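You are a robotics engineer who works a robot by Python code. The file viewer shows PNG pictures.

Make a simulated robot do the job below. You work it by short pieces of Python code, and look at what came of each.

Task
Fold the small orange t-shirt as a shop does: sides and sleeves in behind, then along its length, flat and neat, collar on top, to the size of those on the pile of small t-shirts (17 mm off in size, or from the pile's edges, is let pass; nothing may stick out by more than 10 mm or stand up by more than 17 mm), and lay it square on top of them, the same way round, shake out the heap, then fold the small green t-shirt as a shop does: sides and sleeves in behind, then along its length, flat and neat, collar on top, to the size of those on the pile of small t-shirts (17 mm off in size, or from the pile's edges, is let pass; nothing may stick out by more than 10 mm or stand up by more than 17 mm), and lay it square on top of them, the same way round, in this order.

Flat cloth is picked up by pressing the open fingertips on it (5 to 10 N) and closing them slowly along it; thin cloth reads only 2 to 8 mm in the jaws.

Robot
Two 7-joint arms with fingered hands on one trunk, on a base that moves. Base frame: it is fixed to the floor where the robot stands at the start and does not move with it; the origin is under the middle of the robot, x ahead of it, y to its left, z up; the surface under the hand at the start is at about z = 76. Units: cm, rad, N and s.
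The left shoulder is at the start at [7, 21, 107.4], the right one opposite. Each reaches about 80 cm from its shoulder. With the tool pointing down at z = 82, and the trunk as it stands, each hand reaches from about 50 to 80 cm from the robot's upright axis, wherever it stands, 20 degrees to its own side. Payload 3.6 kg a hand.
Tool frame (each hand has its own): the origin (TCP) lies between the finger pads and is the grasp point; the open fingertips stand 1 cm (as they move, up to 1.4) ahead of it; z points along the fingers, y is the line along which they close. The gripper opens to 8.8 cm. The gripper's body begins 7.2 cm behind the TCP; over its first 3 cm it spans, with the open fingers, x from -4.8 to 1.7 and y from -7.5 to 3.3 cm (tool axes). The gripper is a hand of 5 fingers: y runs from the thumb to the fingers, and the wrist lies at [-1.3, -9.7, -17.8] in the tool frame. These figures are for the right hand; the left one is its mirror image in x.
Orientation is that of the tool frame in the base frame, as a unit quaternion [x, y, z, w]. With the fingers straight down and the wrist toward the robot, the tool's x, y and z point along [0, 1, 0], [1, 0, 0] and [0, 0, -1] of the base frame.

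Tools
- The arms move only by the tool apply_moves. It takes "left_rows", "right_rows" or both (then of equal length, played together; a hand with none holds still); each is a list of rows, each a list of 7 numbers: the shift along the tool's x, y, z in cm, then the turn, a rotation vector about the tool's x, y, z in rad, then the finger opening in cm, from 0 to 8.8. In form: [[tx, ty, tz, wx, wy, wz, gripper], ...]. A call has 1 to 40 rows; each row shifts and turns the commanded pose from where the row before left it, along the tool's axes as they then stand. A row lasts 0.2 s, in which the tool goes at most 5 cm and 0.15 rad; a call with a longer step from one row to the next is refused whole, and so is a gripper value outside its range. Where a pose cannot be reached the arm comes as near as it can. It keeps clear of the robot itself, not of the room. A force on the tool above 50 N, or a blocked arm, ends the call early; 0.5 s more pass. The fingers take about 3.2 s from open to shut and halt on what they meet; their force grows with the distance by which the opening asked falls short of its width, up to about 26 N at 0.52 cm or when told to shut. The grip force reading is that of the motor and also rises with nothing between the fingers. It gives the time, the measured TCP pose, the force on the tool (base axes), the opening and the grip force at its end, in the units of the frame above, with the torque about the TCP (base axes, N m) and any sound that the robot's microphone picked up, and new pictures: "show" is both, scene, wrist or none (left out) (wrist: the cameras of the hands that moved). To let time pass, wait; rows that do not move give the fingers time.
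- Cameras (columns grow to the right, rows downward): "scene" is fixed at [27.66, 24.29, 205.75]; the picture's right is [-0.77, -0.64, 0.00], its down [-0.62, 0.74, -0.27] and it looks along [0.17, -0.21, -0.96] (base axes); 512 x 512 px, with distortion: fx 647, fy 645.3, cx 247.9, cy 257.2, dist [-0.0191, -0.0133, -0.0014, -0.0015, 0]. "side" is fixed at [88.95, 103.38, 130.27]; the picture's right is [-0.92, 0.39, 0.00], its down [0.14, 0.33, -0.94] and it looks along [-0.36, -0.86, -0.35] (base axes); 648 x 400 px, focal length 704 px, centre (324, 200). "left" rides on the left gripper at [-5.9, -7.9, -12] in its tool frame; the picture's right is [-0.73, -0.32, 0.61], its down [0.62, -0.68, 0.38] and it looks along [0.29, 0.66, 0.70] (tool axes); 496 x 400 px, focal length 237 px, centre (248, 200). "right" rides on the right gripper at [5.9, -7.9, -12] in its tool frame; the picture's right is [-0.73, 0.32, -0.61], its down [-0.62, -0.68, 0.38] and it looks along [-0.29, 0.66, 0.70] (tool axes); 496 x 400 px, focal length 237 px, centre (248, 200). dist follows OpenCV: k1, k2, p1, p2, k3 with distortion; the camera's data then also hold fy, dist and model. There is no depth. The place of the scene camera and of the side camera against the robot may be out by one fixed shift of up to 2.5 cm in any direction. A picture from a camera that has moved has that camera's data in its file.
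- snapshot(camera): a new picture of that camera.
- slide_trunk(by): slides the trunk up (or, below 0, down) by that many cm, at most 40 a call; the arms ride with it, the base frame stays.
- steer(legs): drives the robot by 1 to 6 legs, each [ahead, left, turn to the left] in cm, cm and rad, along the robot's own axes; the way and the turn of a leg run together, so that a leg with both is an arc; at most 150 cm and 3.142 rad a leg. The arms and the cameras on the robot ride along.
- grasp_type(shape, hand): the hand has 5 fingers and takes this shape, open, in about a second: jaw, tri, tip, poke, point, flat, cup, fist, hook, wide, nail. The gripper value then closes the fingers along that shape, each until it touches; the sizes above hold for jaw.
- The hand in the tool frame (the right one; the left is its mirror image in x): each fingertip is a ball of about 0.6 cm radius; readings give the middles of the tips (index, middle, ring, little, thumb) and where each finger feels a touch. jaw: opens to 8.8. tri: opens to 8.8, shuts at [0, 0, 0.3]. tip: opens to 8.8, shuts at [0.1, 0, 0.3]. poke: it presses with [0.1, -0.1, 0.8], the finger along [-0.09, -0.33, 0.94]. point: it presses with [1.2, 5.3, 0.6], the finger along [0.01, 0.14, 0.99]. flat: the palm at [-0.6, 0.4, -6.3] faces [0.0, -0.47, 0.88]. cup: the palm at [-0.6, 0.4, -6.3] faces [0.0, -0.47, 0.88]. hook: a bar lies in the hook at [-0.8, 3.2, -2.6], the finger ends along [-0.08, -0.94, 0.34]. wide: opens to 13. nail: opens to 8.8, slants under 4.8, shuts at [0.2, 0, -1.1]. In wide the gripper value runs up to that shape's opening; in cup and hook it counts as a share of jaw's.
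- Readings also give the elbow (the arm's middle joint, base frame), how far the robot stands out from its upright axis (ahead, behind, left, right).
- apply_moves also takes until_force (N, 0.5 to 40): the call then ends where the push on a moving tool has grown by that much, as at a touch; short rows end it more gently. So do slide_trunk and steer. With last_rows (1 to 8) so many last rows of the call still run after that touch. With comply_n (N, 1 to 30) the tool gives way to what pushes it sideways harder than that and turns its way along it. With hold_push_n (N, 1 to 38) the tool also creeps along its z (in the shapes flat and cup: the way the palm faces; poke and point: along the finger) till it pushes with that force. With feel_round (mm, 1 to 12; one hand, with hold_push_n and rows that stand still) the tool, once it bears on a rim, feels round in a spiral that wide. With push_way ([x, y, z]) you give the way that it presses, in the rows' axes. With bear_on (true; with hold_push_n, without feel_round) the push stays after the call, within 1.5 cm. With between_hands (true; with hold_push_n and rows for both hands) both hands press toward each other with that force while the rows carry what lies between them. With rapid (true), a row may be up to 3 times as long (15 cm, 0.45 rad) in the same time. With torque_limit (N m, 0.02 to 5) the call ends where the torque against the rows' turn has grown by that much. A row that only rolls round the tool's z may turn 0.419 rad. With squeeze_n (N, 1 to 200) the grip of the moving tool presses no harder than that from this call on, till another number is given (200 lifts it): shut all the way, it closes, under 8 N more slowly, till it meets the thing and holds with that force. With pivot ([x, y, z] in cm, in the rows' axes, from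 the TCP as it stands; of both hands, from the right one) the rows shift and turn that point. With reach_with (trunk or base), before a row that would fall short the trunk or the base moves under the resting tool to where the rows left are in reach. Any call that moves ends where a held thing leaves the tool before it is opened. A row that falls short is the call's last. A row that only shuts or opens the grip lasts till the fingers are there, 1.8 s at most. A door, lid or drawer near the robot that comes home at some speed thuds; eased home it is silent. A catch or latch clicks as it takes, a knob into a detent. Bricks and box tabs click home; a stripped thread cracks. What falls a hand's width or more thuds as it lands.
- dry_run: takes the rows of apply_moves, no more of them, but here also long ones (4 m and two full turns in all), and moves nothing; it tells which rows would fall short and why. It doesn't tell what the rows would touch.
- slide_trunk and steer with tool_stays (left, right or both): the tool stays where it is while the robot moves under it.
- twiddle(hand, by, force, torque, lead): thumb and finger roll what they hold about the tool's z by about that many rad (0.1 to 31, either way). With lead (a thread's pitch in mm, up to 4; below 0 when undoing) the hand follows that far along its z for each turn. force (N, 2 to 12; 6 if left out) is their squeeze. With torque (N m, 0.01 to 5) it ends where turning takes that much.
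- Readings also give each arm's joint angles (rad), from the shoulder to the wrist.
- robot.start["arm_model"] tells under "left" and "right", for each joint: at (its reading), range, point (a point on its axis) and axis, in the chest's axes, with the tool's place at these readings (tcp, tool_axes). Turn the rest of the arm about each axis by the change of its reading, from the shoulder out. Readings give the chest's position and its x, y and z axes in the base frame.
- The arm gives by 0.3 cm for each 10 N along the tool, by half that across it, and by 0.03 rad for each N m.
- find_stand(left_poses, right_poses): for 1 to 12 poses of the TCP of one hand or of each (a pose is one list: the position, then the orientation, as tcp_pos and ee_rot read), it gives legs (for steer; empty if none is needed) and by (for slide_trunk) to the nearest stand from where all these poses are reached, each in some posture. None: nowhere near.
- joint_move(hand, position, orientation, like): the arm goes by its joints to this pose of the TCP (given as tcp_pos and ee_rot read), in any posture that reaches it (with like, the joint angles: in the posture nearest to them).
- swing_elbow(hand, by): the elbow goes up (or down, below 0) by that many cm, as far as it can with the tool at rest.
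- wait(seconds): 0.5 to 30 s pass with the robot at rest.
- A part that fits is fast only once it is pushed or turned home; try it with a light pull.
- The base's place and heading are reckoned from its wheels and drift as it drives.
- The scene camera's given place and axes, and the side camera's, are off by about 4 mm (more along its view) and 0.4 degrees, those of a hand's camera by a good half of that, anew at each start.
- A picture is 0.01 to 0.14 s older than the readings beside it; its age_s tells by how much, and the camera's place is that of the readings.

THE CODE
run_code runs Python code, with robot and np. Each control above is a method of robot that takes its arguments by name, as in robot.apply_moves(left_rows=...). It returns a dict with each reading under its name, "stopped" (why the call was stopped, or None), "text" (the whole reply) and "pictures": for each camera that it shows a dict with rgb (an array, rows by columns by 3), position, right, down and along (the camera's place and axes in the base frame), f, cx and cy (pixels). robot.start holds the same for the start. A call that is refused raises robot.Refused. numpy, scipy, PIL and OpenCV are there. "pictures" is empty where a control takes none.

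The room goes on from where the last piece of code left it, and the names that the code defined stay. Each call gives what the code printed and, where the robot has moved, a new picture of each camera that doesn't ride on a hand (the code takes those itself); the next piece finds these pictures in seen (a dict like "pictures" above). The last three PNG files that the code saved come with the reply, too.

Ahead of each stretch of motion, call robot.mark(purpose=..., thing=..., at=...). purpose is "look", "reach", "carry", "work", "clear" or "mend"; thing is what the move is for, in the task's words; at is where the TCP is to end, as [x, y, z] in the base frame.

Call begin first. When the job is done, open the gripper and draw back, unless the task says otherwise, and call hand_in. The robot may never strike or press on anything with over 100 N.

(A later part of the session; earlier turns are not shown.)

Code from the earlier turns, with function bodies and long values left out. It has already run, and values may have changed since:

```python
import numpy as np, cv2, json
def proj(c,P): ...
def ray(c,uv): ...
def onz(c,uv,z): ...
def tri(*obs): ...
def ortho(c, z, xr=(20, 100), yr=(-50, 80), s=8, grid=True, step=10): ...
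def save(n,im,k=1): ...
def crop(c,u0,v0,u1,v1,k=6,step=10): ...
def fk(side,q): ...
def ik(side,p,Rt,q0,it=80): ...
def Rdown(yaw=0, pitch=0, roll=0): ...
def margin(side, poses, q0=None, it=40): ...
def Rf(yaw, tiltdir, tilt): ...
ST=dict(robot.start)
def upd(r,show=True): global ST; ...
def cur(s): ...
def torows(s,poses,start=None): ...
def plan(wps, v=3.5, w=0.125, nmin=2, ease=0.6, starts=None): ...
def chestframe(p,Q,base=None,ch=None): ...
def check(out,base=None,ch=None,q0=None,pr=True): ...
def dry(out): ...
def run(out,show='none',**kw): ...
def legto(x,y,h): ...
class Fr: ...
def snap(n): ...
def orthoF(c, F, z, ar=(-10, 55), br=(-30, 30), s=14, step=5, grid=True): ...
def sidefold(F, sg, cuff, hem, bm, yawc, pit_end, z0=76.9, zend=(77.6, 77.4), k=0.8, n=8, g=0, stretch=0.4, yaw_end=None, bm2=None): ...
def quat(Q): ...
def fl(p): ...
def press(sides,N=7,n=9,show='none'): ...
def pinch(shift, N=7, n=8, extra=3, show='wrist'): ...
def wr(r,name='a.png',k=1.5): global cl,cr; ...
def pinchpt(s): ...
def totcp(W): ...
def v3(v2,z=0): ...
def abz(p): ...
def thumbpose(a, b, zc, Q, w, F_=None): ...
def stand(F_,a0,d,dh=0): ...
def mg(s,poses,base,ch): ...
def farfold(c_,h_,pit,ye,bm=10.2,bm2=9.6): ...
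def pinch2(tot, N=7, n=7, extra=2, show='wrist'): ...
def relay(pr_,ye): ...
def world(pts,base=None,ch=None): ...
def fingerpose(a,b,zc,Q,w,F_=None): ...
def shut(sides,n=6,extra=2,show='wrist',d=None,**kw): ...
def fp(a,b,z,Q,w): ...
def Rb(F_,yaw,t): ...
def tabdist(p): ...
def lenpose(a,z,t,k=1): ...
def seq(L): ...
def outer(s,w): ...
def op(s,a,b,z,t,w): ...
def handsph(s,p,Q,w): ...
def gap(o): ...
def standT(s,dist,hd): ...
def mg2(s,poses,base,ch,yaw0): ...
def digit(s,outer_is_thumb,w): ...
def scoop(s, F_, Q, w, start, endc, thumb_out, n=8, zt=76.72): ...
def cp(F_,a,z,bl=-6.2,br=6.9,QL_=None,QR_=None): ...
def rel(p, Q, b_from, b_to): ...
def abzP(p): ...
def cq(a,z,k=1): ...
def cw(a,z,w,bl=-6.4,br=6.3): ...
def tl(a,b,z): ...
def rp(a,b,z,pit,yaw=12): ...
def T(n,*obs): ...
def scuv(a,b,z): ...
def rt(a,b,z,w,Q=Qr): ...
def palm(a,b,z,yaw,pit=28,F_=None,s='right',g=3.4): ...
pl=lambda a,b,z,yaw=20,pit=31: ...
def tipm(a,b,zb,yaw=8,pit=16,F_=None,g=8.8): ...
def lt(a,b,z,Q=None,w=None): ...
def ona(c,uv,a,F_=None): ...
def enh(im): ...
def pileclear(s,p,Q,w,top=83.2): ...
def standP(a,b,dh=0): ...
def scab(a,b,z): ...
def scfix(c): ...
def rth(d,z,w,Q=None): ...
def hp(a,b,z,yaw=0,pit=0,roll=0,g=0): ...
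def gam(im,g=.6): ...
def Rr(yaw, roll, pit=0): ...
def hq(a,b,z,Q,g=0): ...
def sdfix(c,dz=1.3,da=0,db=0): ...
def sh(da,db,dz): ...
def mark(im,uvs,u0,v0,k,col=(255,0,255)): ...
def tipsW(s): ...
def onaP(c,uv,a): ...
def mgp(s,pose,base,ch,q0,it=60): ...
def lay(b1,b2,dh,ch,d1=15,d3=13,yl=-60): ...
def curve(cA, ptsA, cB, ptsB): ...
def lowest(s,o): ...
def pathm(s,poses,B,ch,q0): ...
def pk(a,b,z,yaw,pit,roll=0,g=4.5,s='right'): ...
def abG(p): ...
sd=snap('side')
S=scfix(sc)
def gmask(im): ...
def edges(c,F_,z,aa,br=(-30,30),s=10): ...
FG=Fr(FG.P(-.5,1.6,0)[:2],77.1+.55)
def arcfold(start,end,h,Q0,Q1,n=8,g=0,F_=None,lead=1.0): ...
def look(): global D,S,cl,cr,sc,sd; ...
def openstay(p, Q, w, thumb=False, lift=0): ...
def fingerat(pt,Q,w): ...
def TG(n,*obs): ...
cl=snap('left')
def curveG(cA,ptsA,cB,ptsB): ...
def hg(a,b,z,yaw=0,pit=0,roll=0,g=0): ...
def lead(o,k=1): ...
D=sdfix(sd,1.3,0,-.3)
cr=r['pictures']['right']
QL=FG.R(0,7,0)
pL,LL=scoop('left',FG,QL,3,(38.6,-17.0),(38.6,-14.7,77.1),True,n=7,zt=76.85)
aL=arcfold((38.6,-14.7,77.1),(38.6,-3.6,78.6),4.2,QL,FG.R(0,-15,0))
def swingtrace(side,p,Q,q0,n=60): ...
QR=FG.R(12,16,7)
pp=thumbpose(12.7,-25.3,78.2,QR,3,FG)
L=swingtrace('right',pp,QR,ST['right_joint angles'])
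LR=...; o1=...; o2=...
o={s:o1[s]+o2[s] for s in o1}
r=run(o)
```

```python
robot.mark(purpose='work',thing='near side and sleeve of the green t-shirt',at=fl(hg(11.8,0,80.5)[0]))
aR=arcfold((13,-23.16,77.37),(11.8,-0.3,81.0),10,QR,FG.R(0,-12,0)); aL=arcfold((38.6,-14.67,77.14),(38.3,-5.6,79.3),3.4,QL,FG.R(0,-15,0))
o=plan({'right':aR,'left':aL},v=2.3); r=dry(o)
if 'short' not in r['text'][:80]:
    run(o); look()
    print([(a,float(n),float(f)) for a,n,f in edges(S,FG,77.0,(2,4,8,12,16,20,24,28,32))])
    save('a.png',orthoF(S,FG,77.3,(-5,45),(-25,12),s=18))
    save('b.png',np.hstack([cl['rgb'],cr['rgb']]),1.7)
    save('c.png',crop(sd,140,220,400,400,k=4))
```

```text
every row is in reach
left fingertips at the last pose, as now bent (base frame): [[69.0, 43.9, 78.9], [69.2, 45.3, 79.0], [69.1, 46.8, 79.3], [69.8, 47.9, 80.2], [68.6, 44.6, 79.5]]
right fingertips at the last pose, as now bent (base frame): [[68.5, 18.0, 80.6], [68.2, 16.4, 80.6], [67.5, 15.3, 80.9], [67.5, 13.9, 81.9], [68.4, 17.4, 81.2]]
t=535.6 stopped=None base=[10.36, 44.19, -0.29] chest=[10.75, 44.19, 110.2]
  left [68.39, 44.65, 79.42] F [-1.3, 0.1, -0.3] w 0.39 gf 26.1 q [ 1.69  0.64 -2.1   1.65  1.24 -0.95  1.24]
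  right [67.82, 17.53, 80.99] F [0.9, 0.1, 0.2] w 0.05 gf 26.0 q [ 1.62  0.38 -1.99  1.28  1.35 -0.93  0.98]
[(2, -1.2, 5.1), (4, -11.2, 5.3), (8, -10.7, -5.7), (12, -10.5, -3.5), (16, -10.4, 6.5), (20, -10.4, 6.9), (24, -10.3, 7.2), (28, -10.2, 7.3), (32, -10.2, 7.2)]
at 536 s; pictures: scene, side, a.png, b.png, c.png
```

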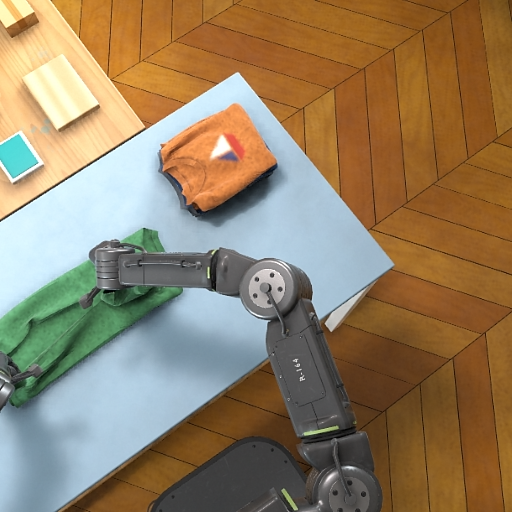

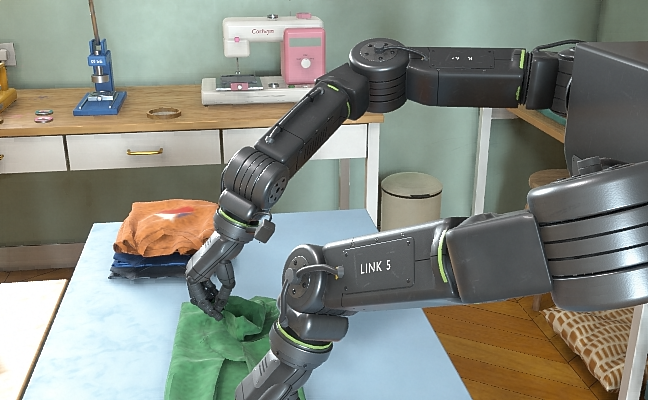

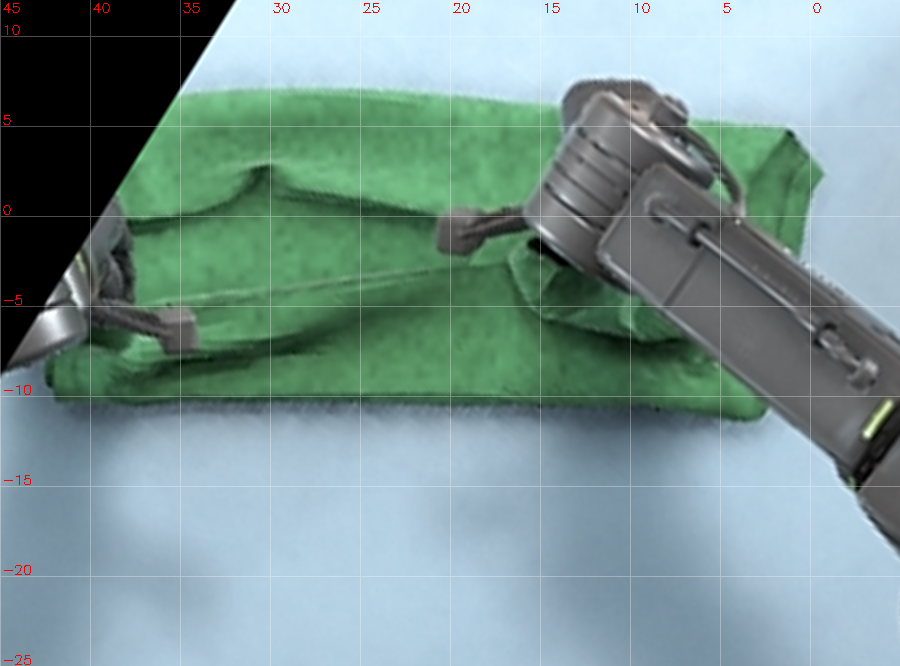

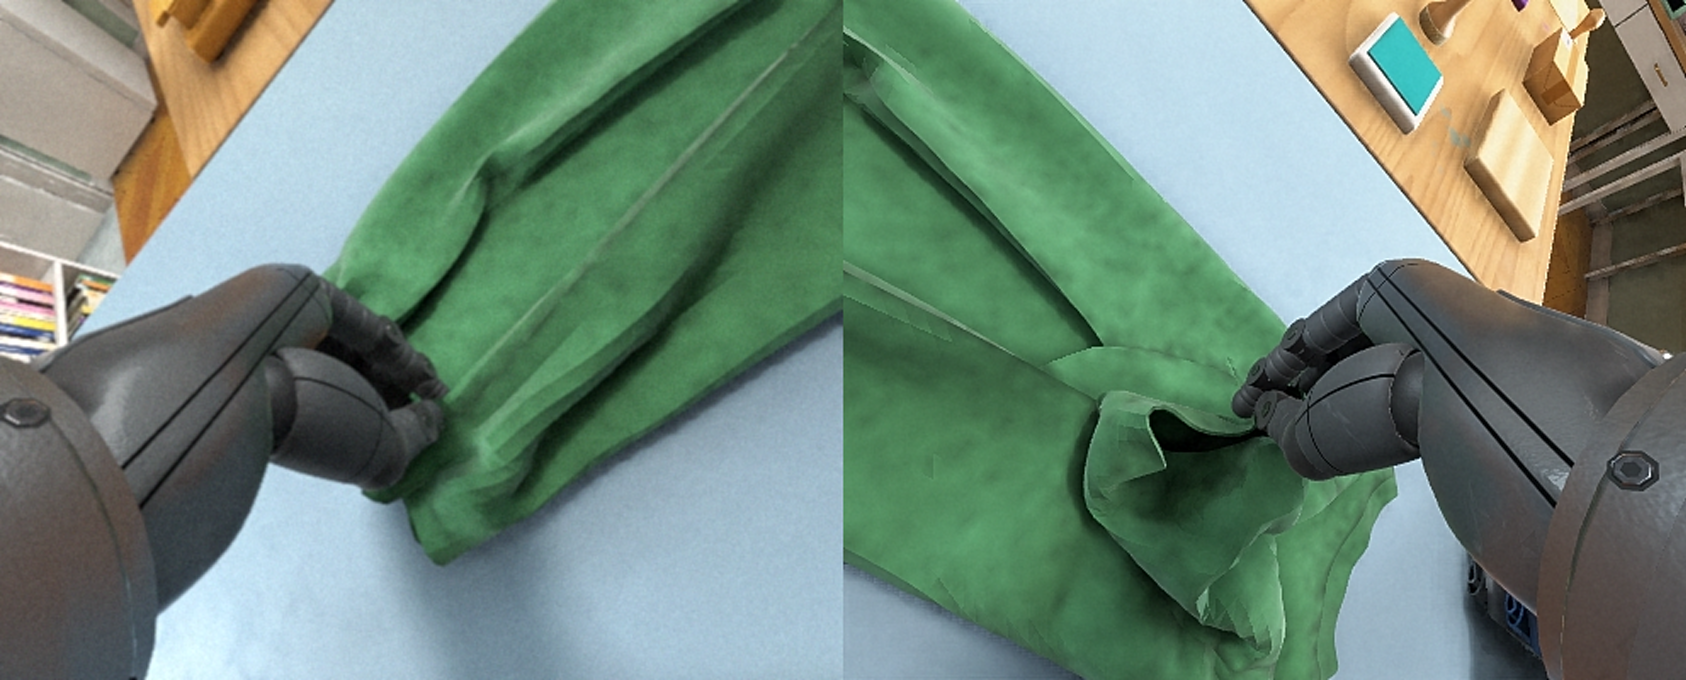

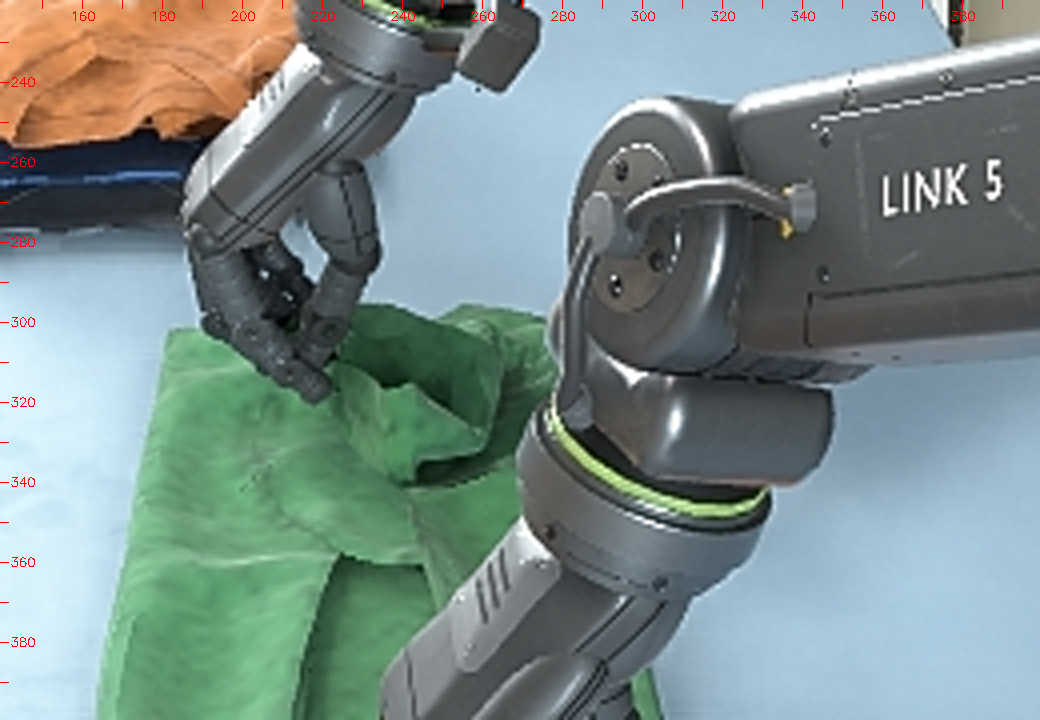

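```python
robot.mark(purpose='work',thing='near side and sleeve of the green t-shirt',at=fl(hg(11.6,2.4,80.2)[0]))
o=plan({'right':[hg(11.6,2.4,80.3,0,-15)],'left':[hg(38.3,-3.9,78.7,0,-20)]},v=1.0); r=dry(o)
if 'short' not in r['text'][:80]:
    run(o); look()
    print([(a,float(n),float(f)) for a,n,f in edges(S,FG,77.0,(2,4,8,12,16,20,24,28,32))])
    save('a.png',orthoF(S,FG,77.3,(-5,45),(-25,12),s=18))
    save('b.png',np.hstack([cl['rgb'],cr['rgb']]),1.7)
    save('c.png',crop(sd,140,220,400,400,k=4))
```

```text
every row is in reach
left fingertips at the last pose, as now bent (base frame): [[70.7, 43.5, 78.2], [70.7, 44.9, 78.3], [70.7, 46.4, 78.8], [71.5, 47.4, 79.6], [70.3, 44.2, 79.0]]
right fingertips at the last pose, as now bent (base frame): [[70.9, 17.2, 80.0], [70.7, 15.6, 80.0], [70.0, 14.6, 80.3], [70.1, 13.3, 81.4], [71.2, 16.6, 80.7]]
t=537.8 stopped=None base=[10.36, 44.19, -0.29] chest=[10.8, 44.2, 110.16]
  left [70.02, 44.18, 78.87] F [-1.6, -0.1, -0.2] w 0.39 gf 25.4 q [ 1.67  0.58 -2.08  1.48  1.41 -0.95  1.07]
  right [70.47, 16.84, 80.45] F [0.2, 0.6, -0.2] w 0.05 gf 25.7 q [ 1.56  0.28 -1.93  1.01  1.48 -0.96  0.76]
[(2, -10.1, 5.1), (4, -10.6, -7.0), (8, -9.7, -2.3), (12, -9.7, 0.3), (16, -9.6, 6.5), (20, -9.4, 6.9), (24, -9.3, 7.2), (28, -9.6, 7.3), (32, -9.8, 7.2)]
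at 538 s; pictures: scene, side, a.png, b.png, c.png
```

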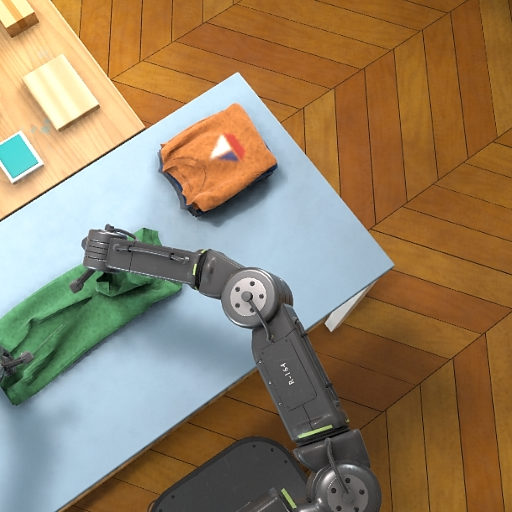

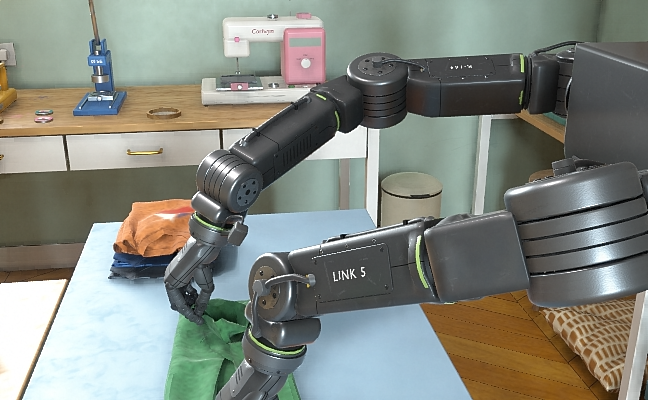

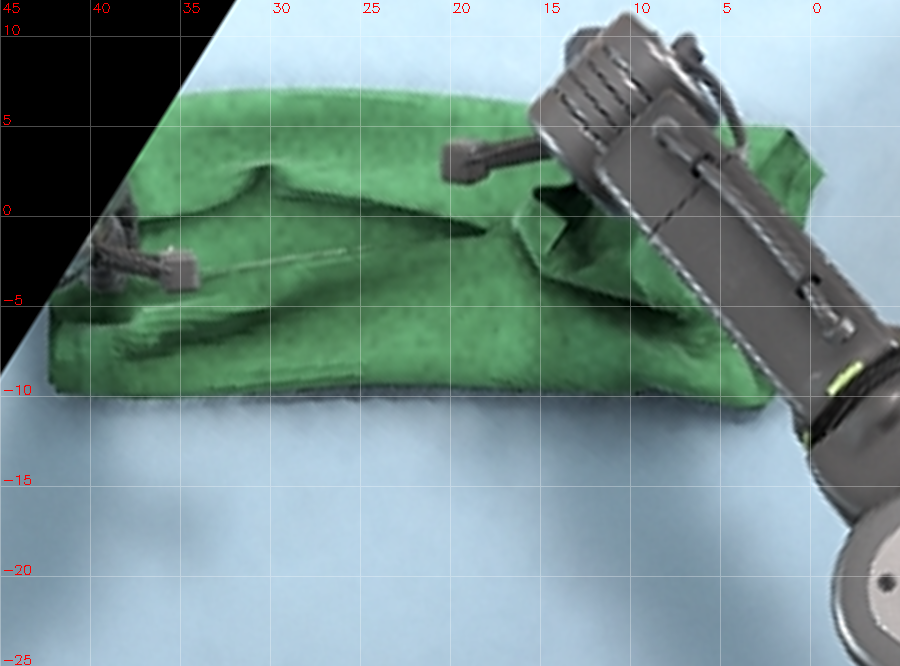

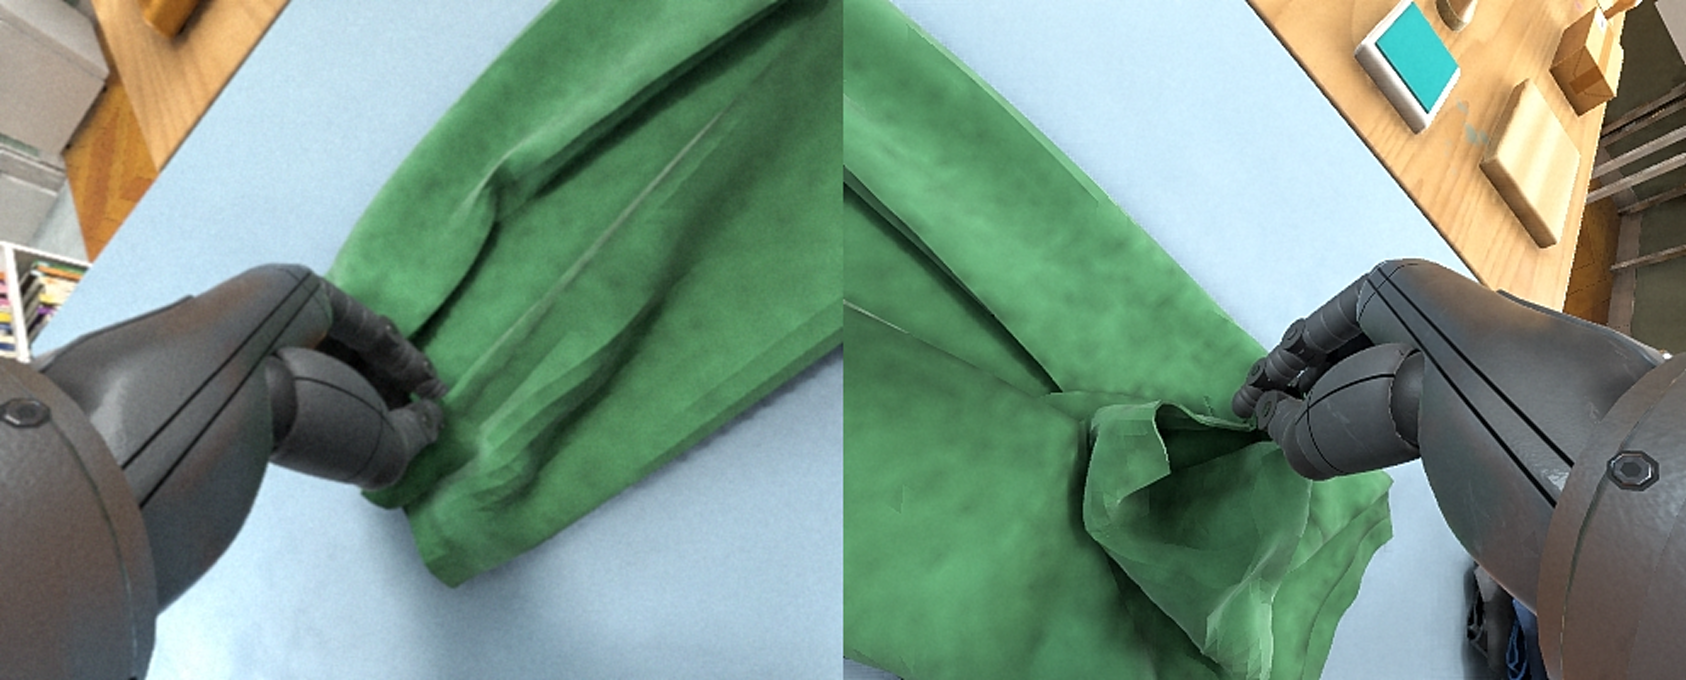

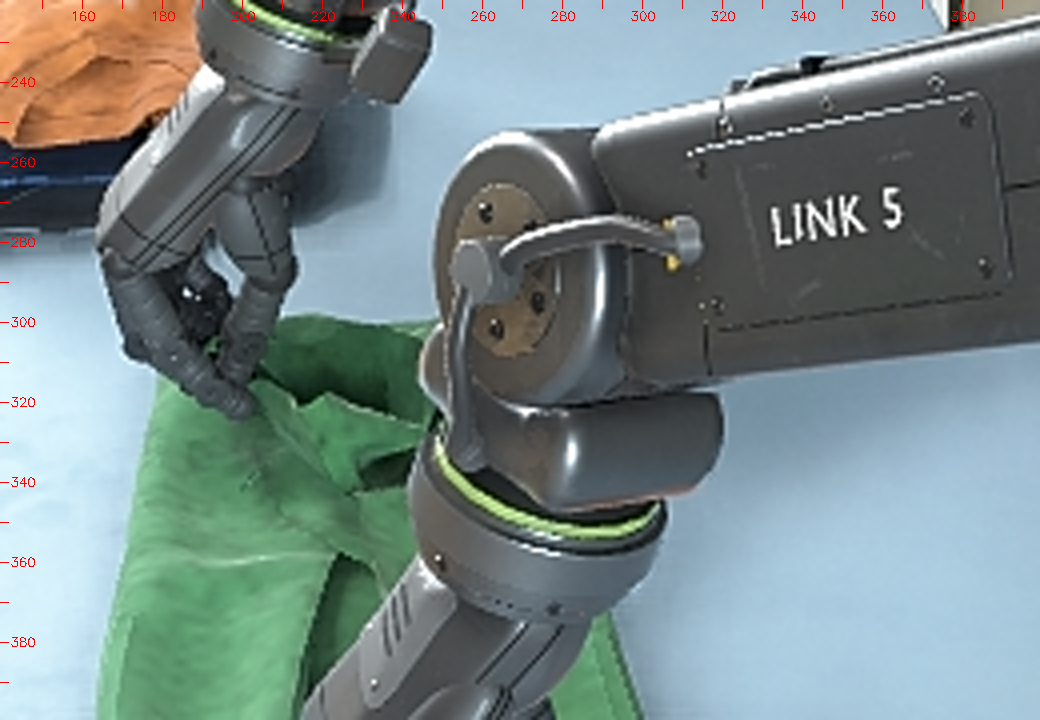

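```python
QRe=FG.R(0,-15,0); QLe=FG.R(0,-20,0)
tR=abG(tipsW('right')[4]); tL=abG(tipsW('left')[4]); print(tR,tL)
robot.mark(purpose='clear',thing='near side of the green t-shirt',at=fl(hg(11.6,0,87)[0]))
QR2=FG.R(0,-5,0); QL2=FG.R(0,-8,0)
wR=[hg(11.6,2.6,79.7,0,-15),(thumbpose(11.6,2.6,80.0,QRe,1.6,FG),QRe,1.6),(thumbpose(11.6,2.9,80.5,QRe,2.4,FG),QRe,2.4),(thumbpose(11.6,3.3,83.5,QRe,3,FG),QRe,3),(thumbpose(11.3,-4,86.5,QR2,4,FG),QR2,4)]
wL=[hg(38.3,-3.8,78.5,0,-20),(thumbpose(38.3,-4.0,79.0,QLe,1.4,FG),QLe,1.4),(thumbpose(38.3,-3.5,79.4,QLe,2.0,FG),QLe,2.0),(thumbpose(38.3,-3.0,82,QLe,3,FG),QLe,3),(thumbpose(38.5,-9,86,QL2,4,FG),QL2,4)]
o=plan({'right':wR,'left':wL},v=1.8); r=dry(o)
if 'short' not in r['text'][:80]:
    run(o); look()
    print([(a,float(n),float(f)) for a,n,f in edges(S,FG,77.0,(2,4,8,12,16,20,24,28,32))])
    save('a.png',orthoF(S,FG,77.3,(-5,45),(-25,12),s=18))
    save('b.png',np.hstack([cl['rgb'],cr['rgb']]),1.7)
    save('c.png',crop(sd,140,220,400,400,k=4))
```

```text
[11.5   2.6  80.67] [38.33 -4.14 78.99]
every row is in reach
left fingertips at the last pose, as now bent (base frame): [[69.0, 44.1, 85.5], [69.0, 45.6, 85.5], [68.9, 47.0, 85.9], [69.5, 48.1, 86.8], [68.4, 44.9, 86.1]]
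right fingertips at the last pose, as now bent (base frame): [[67.8, 17.6, 86.2], [67.5, 16.0, 86.2], [66.8, 14.9, 86.4], [66.8, 13.7, 87.5], [67.9, 16.9, 86.9]]
t=541.3 stopped=None base=[10.36, 44.19, -0.29] chest=[10.76, 44.19, 110.11]
  left [68.18, 44.85, 85.88] F [-0.1, -0.7, -0.5] w 3.87 gf 0.0 q [ 1.84  0.72 -2.09  1.82  1.16 -1.01  1.34]
  right [67.27, 17.13, 86.52] F [0.5, 0.0, 0.3] w 3.95 gf 0.0 q [ 1.77  0.46 -2.03  1.48  1.26 -0.92  1.13]
[(2, -0.8, 5.1), (4, -10.1, 5.3), (8, -9.3, -6.7), (12, -9.3, -5.0), (16, -9.2, 6.5), (20, -9.2, 6.9), (24, -9.0, 7.2), (28, -8.9, 7.3), (32, -8.9, 7.2)]
at 541 s; pictures: scene, side, a.png, b.png, c.png
```

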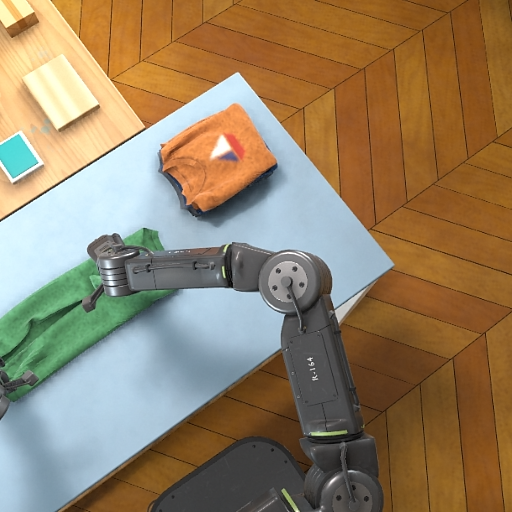

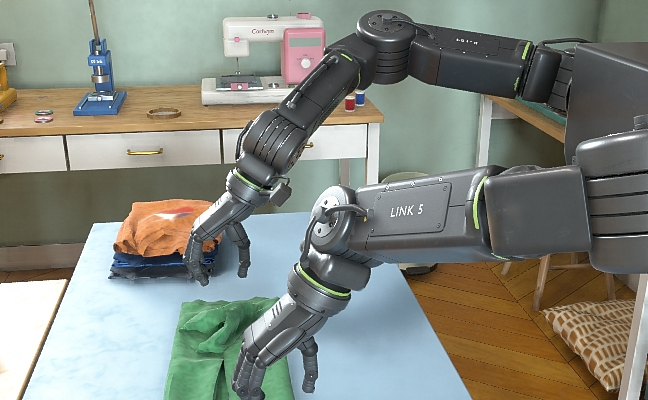

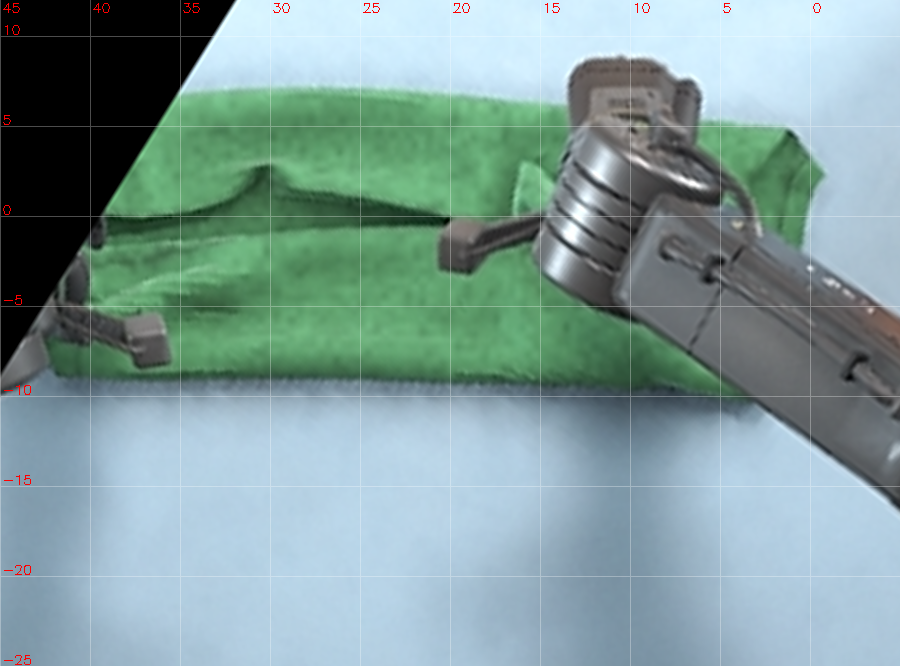

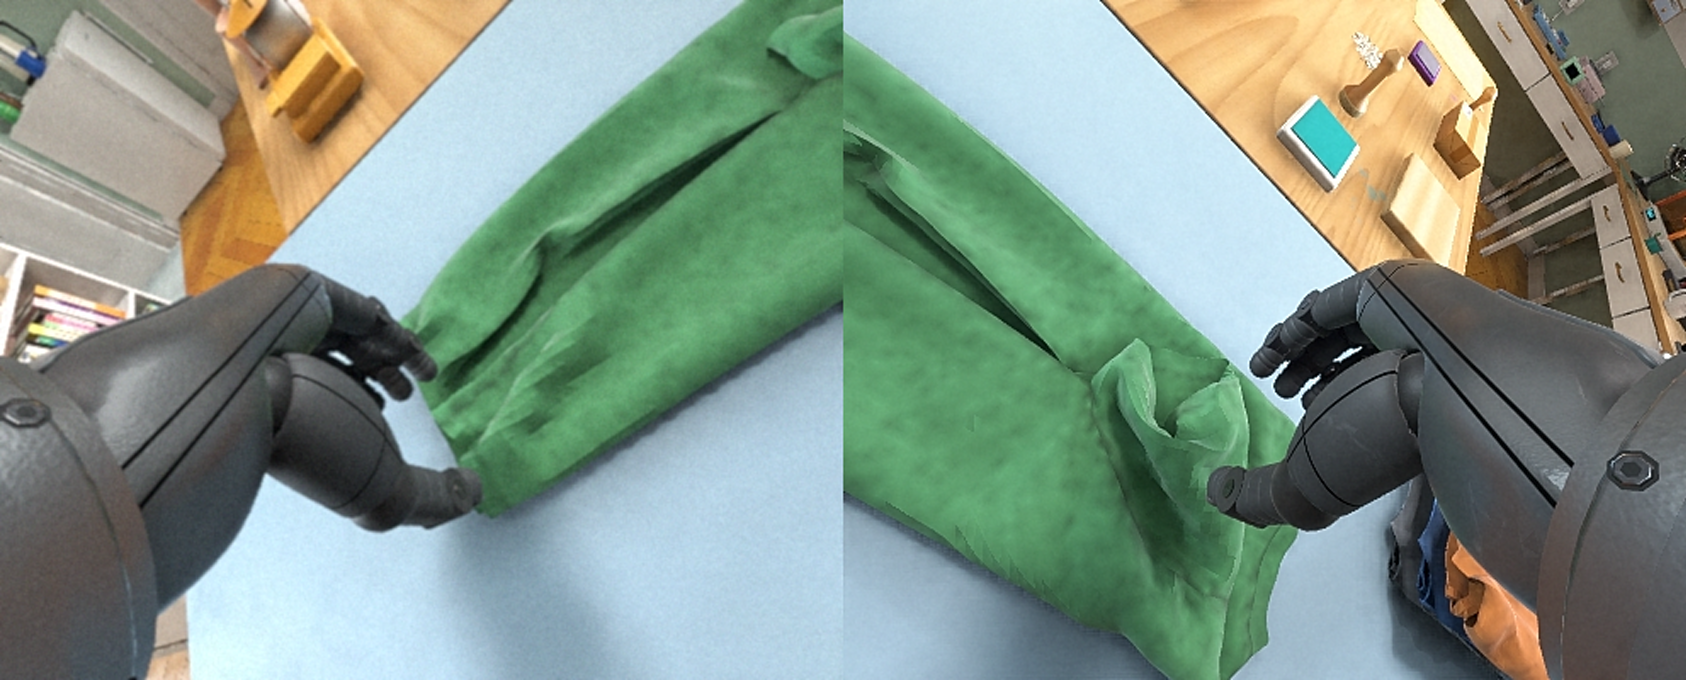

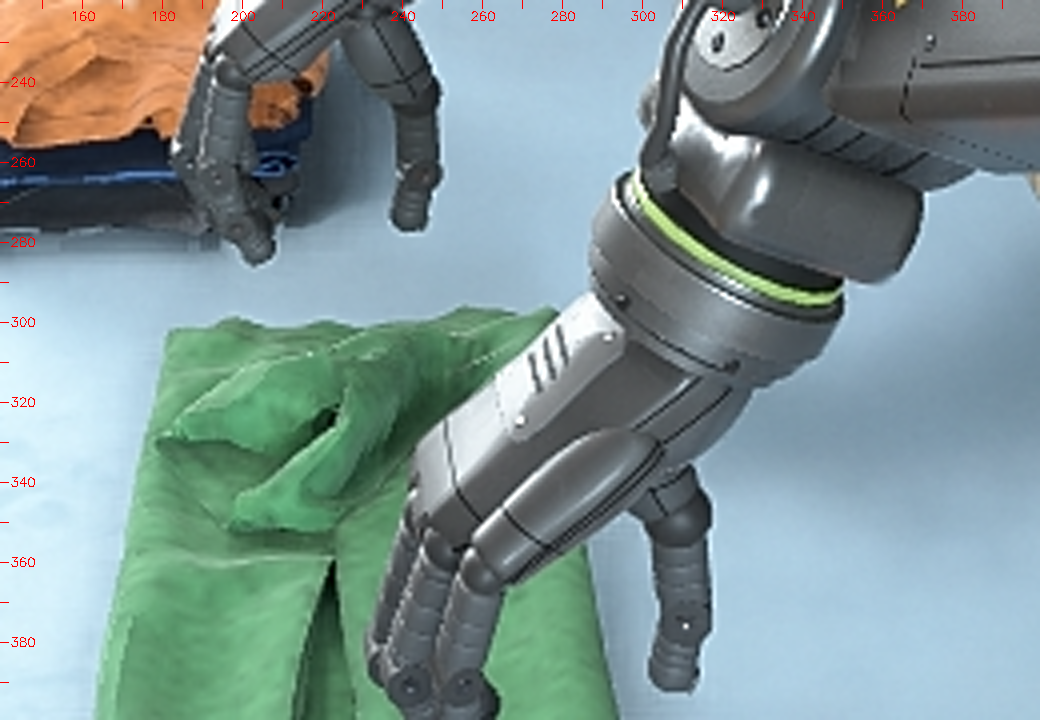

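```python
save('a.png',crop(cr,130,180,280,400,k=5))
save('b.png',crop(sd,165,290,275,370,k=11,step=5))
save('c.png',crop(cl,420,0,496,70,k=10))
```

```text
at 541 s; pictures: a.png, b.png, c.png
```

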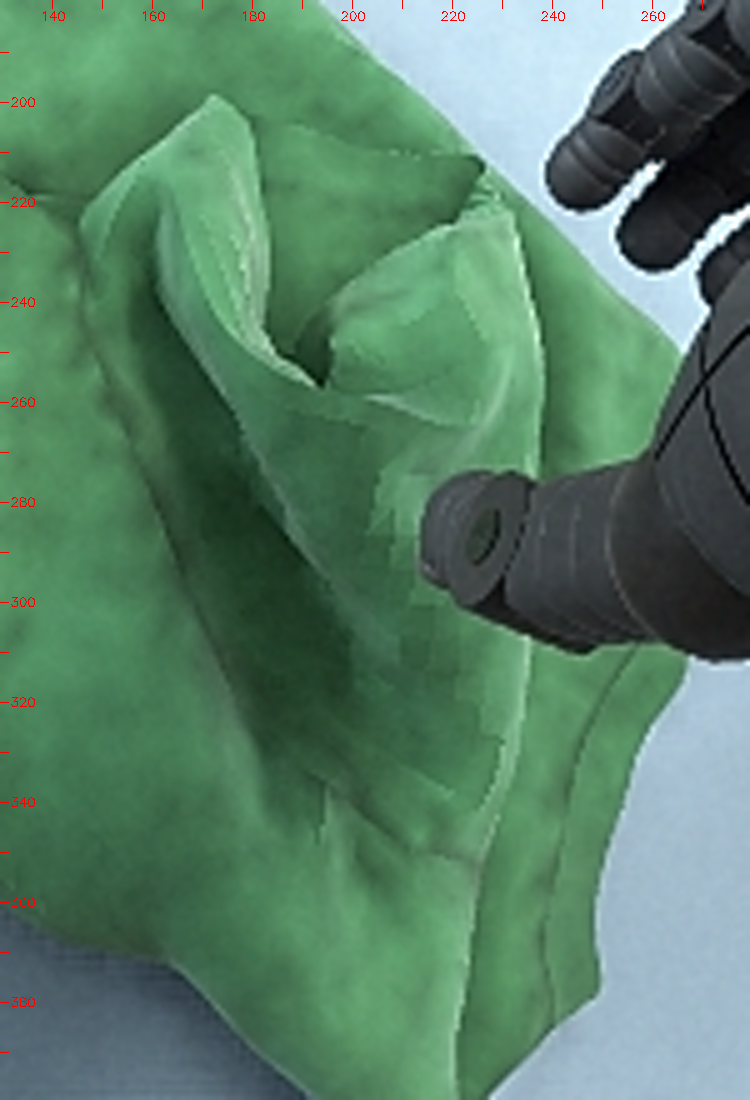

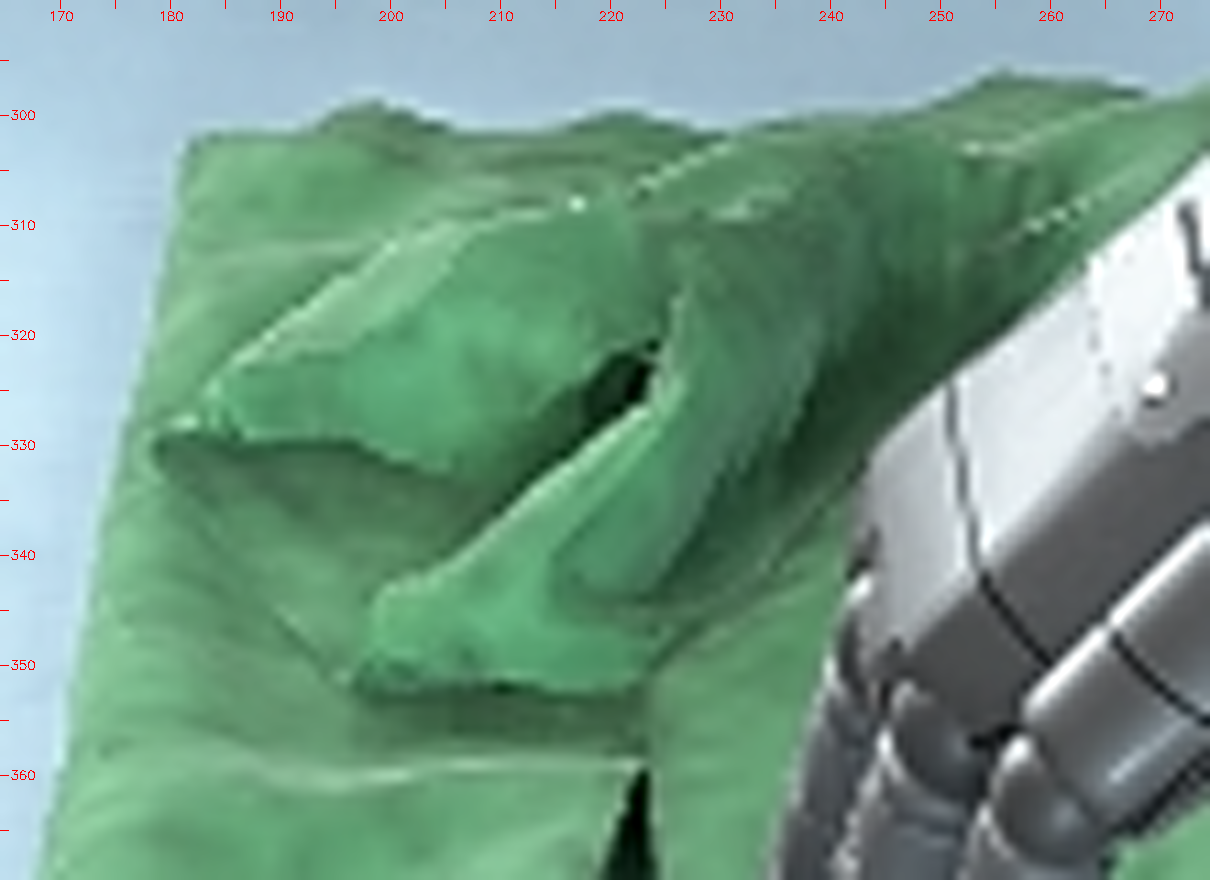

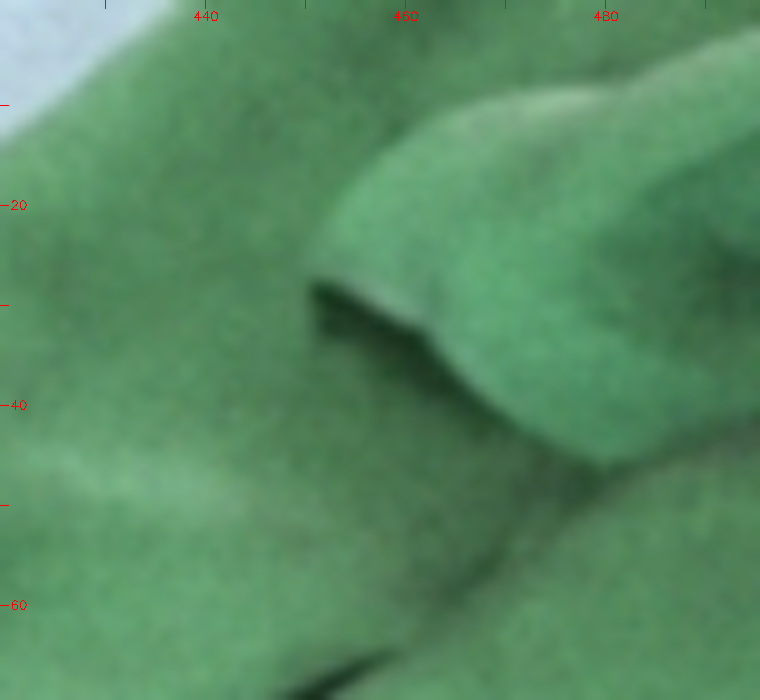

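```python
TG('apex',(cr,(193,256)),(D,(224,321)))
TG('lowlobe',(cr,(172,199)),(D,(198,344)))
TG('topcorner',(cr,(226,211)),(D,(178.5,330)))
TG('crest',(cr,(225,264)),(D,(222,309)))
TG('pit',(cr,(146,224)),(D,(222,352)))
TG('edge',(cr,(196,241)),(D,(206,332)))
TG('shoulder',(cr,(225,352)),(D,(254,303)))
TG('ridge',(cr,(162,222)),(D,(215,340)))
curveG(cr,[(163,240),(178,265),(190,290),(200,305)],D,[(222,343),(230,331),(238,320),(243,310)])
```

```text
apex [11.66 -1.14 79.97] [0.26 0.26]
lowlobe [15.86  2.5  79.12] [0.41 0.41]
topcorner [10.66  5.35 78.57] [0.25 0.25]
crest [ 9.11 -0.71 80.69] [0.09 0.09]
pit [16.25 -0.51 77.87] [0.23 0.23]
edge [11.53  1.18 78.18] [0.6 0.6]
shoulder [ 4.29 -5.97 78.41] [0.2 0.2]
ridge [15.33  0.16 79.19] [0.42 0.42]
(163, 240) [14.7 -2.  80.8] 0.0
(178, 265) [12.7 -3.  81. ] 0.0
(190, 290) [10.8 -3.9 81. ] 0.18
(200, 305) [ 9.1 -4.1 80. ] 0.29
at 541 s; pictures: none, as the robot has not moved
```

```python
Qs=FG.R(12,-12,0); ws=4
fp=lambda a,b,z: (fingerpose(a,b,z,Qs,ws,FG),Qs,ws)
robot.mark(purpose='work',thing='near sleeve of the green t-shirt',at=fl(fp(13.4,-0.5,78.9)[0]))
o=plan({'right':[fp(11.9,-7.3,83),fp(12.1,-7.2,80.2),fp(12.4,-5.5,79.7),fp(12.9,-3,79.3),fp(13.4,-0.6,79.0)]},v=1.6); r=dry(o)
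if 'short' not in r['text'][:80]:
    run(o); look()
    print([(a,float(n),float(f)) for a,n,f in edges(S,FG,77.0,(2,4,8,12,16,20,24,28,32))])
    save('a.png',crop(cr,130,150,330,400,k=4))
    save('c.png',crop(sd,150,270,300,380,k=8))
```

```text
every row is in reach
right fingertips at the last pose, as now bent (base frame): [[68.4, 19.7, 79.0], [68.4, 18.3, 79.0], [68.5, 16.9, 79.2], [68.9, 15.6, 80.2], [63.2, 19.2, 80.1]]
t=544.6 stopped=None base=[10.36, 44.19, -0.29] chest=[10.75, 44.2, 110.05]
  left [68.18, 44.85, 85.89] F [-0.4, -0.2, -0.5] w 3.87 gf 0.0 q [ 1.84  0.72 -2.09  1.82  1.16 -1.01  1.34]
  right [65.94, 19.17, 79.8] F [0.4, 0.1, 0.1] w 3.95 gf 0.1 q [ 1.64  0.41 -2.04  1.37  1.39 -0.82  0.83]
[(2, -3.1, 5.1), (4, -0.2, 5.3), (8, -9.4, 5.7), (12, -9.3, 6.2), (16, -9.2, 6.5), (20, -9.2, 6.9), (24, -9.0, 7.3), (28, -8.9, 7.3), (32, -8.9, 7.2)]
at 545 s; pictures: scene, side, a.png, c.png
```

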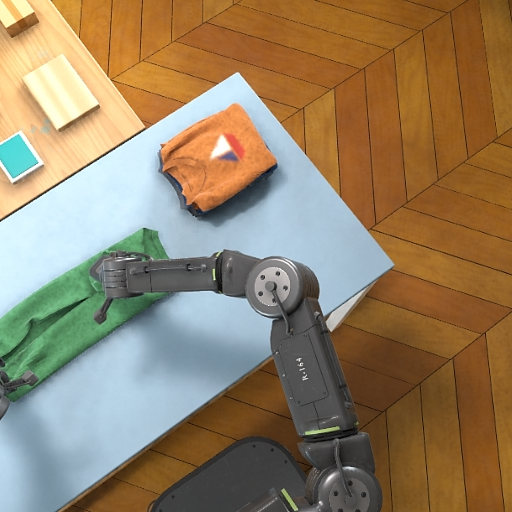

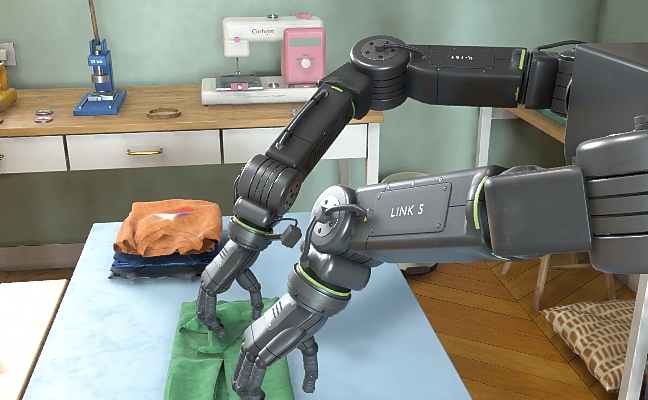

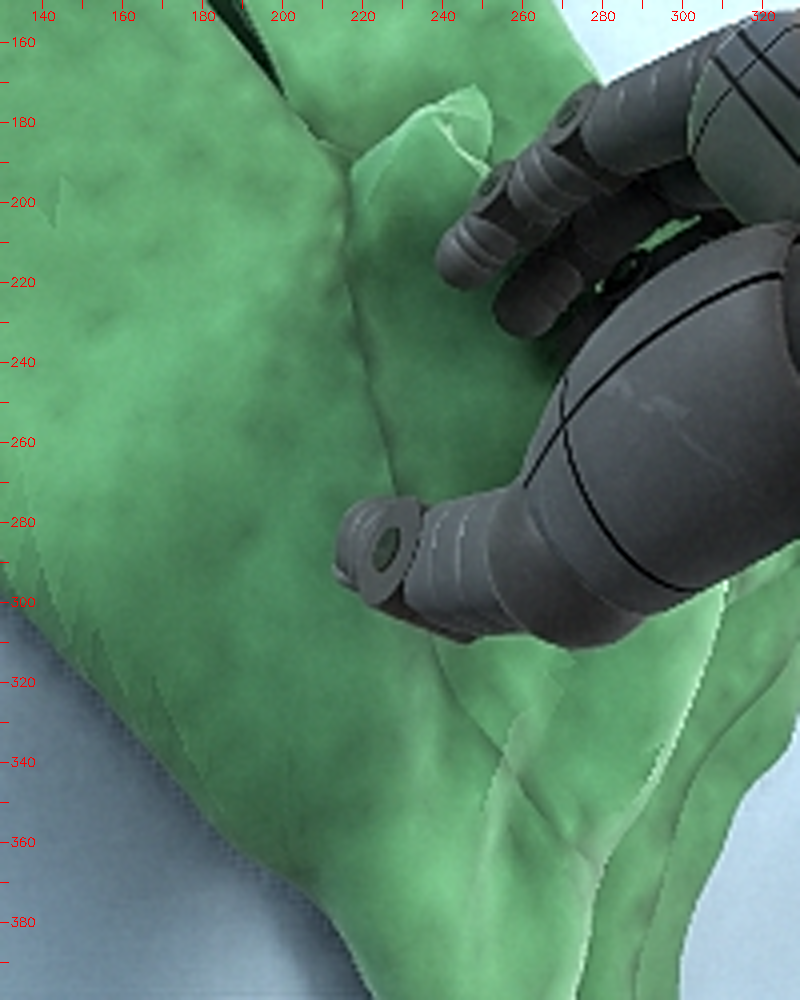

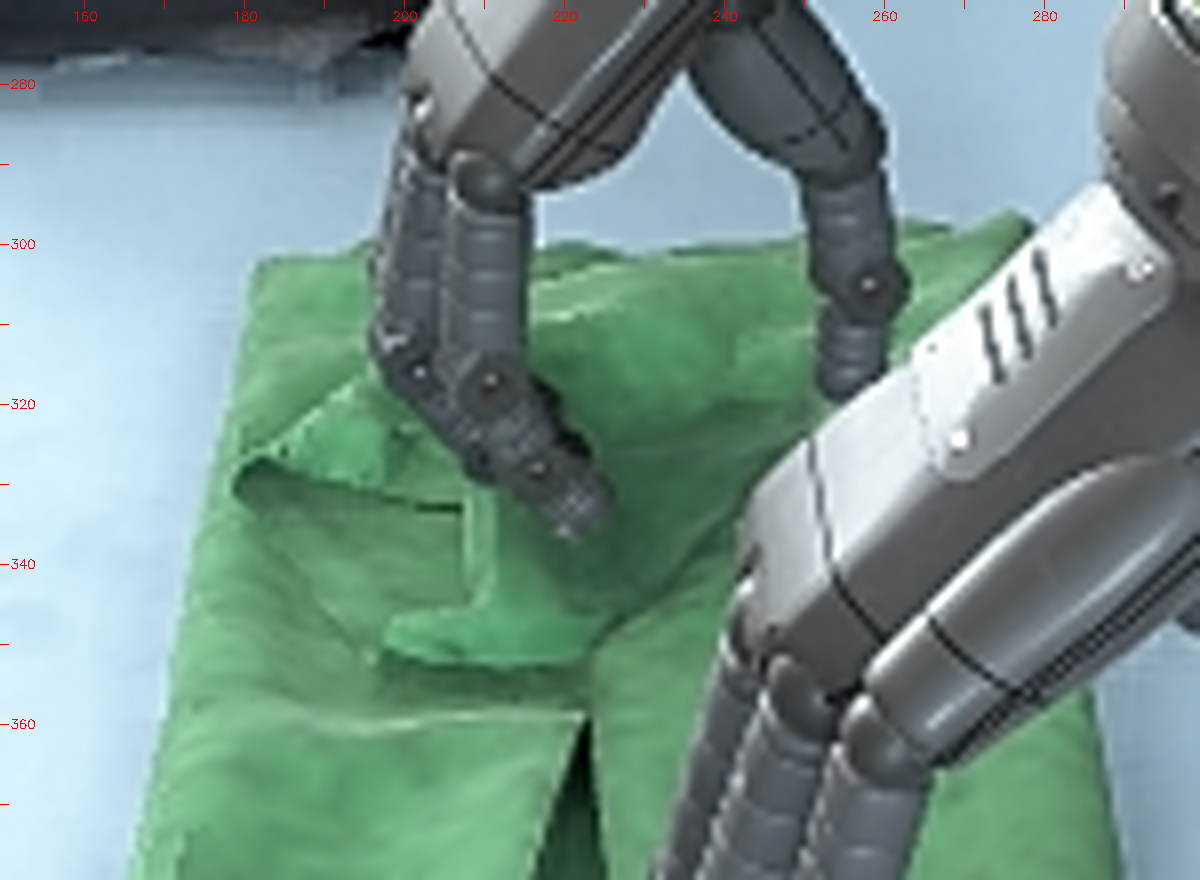

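```python
Qh=FG.R(45,-5,0)
o=plan({'right':[fp(13.9,1.4,78.8),fp(14.2,2.6,78.8),fp(14.3,3.0,81),(FG.P(6,-8,87),FG.R(35,-8,0),4),(FG.P(2,-16,88),Qh,4)]},v=1.9); r=dry(o)
robot.mark(purpose='work',thing='near sleeve of the green t-shirt',at=fl(FG.P(2,-16,88)))
if 'short' not in r['text'][:80]:
    run(o); look()
    print([(a,float(n),float(f)) for a,n,f in edges(S,FG,77.0,(2,4,8,12,16,20,24,28,32))])
    save('a.png',orthoF(S,FG,77.6,(-5,45),(-20,12),s=22))
    save('b.png',cr['rgb'],2.2)
    save('c.png',crop(sd,150,270,300,380,k=8))
```

```text
every row is in reach
right fingertips at the last pose, as now bent (base frame): [[52.8, 13.0, 87.4], [53.6, 11.8, 87.4], [54.4, 10.7, 87.7], [55.3, 9.7, 88.7], [48.7, 9.7, 87.9]]
t=548.6 stopped=None base=[10.36, 44.19, -0.29] chest=[10.65, 44.14, 110.1]
  left [68.14, 44.79, 85.91] F [-0.7, -0.2, -0.7] w 3.87 gf 0.1 q [ 1.84  0.72 -2.09  1.82  1.16 -1.01  1.34]
  right [50.96, 11.12, 87.99] F [0.2, 0.2, 0.1] w 3.95 gf 0.2 q [ 1.78  1.11 -1.94  2.    1.57 -0.8   0.02]
[(2, -6.5, 5.1), (4, -7.6, 5.3), (8, -9.4, 5.7), (12, -9.4, 6.2), (16, -9.2, 6.5), (20, -9.2, 6.9), (24, -9.0, 7.2), (28, -8.9, 7.3), (32, -9.0, 7.2)]
at 549 s; pictures: scene, side, a.png, b.png, c.png
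```

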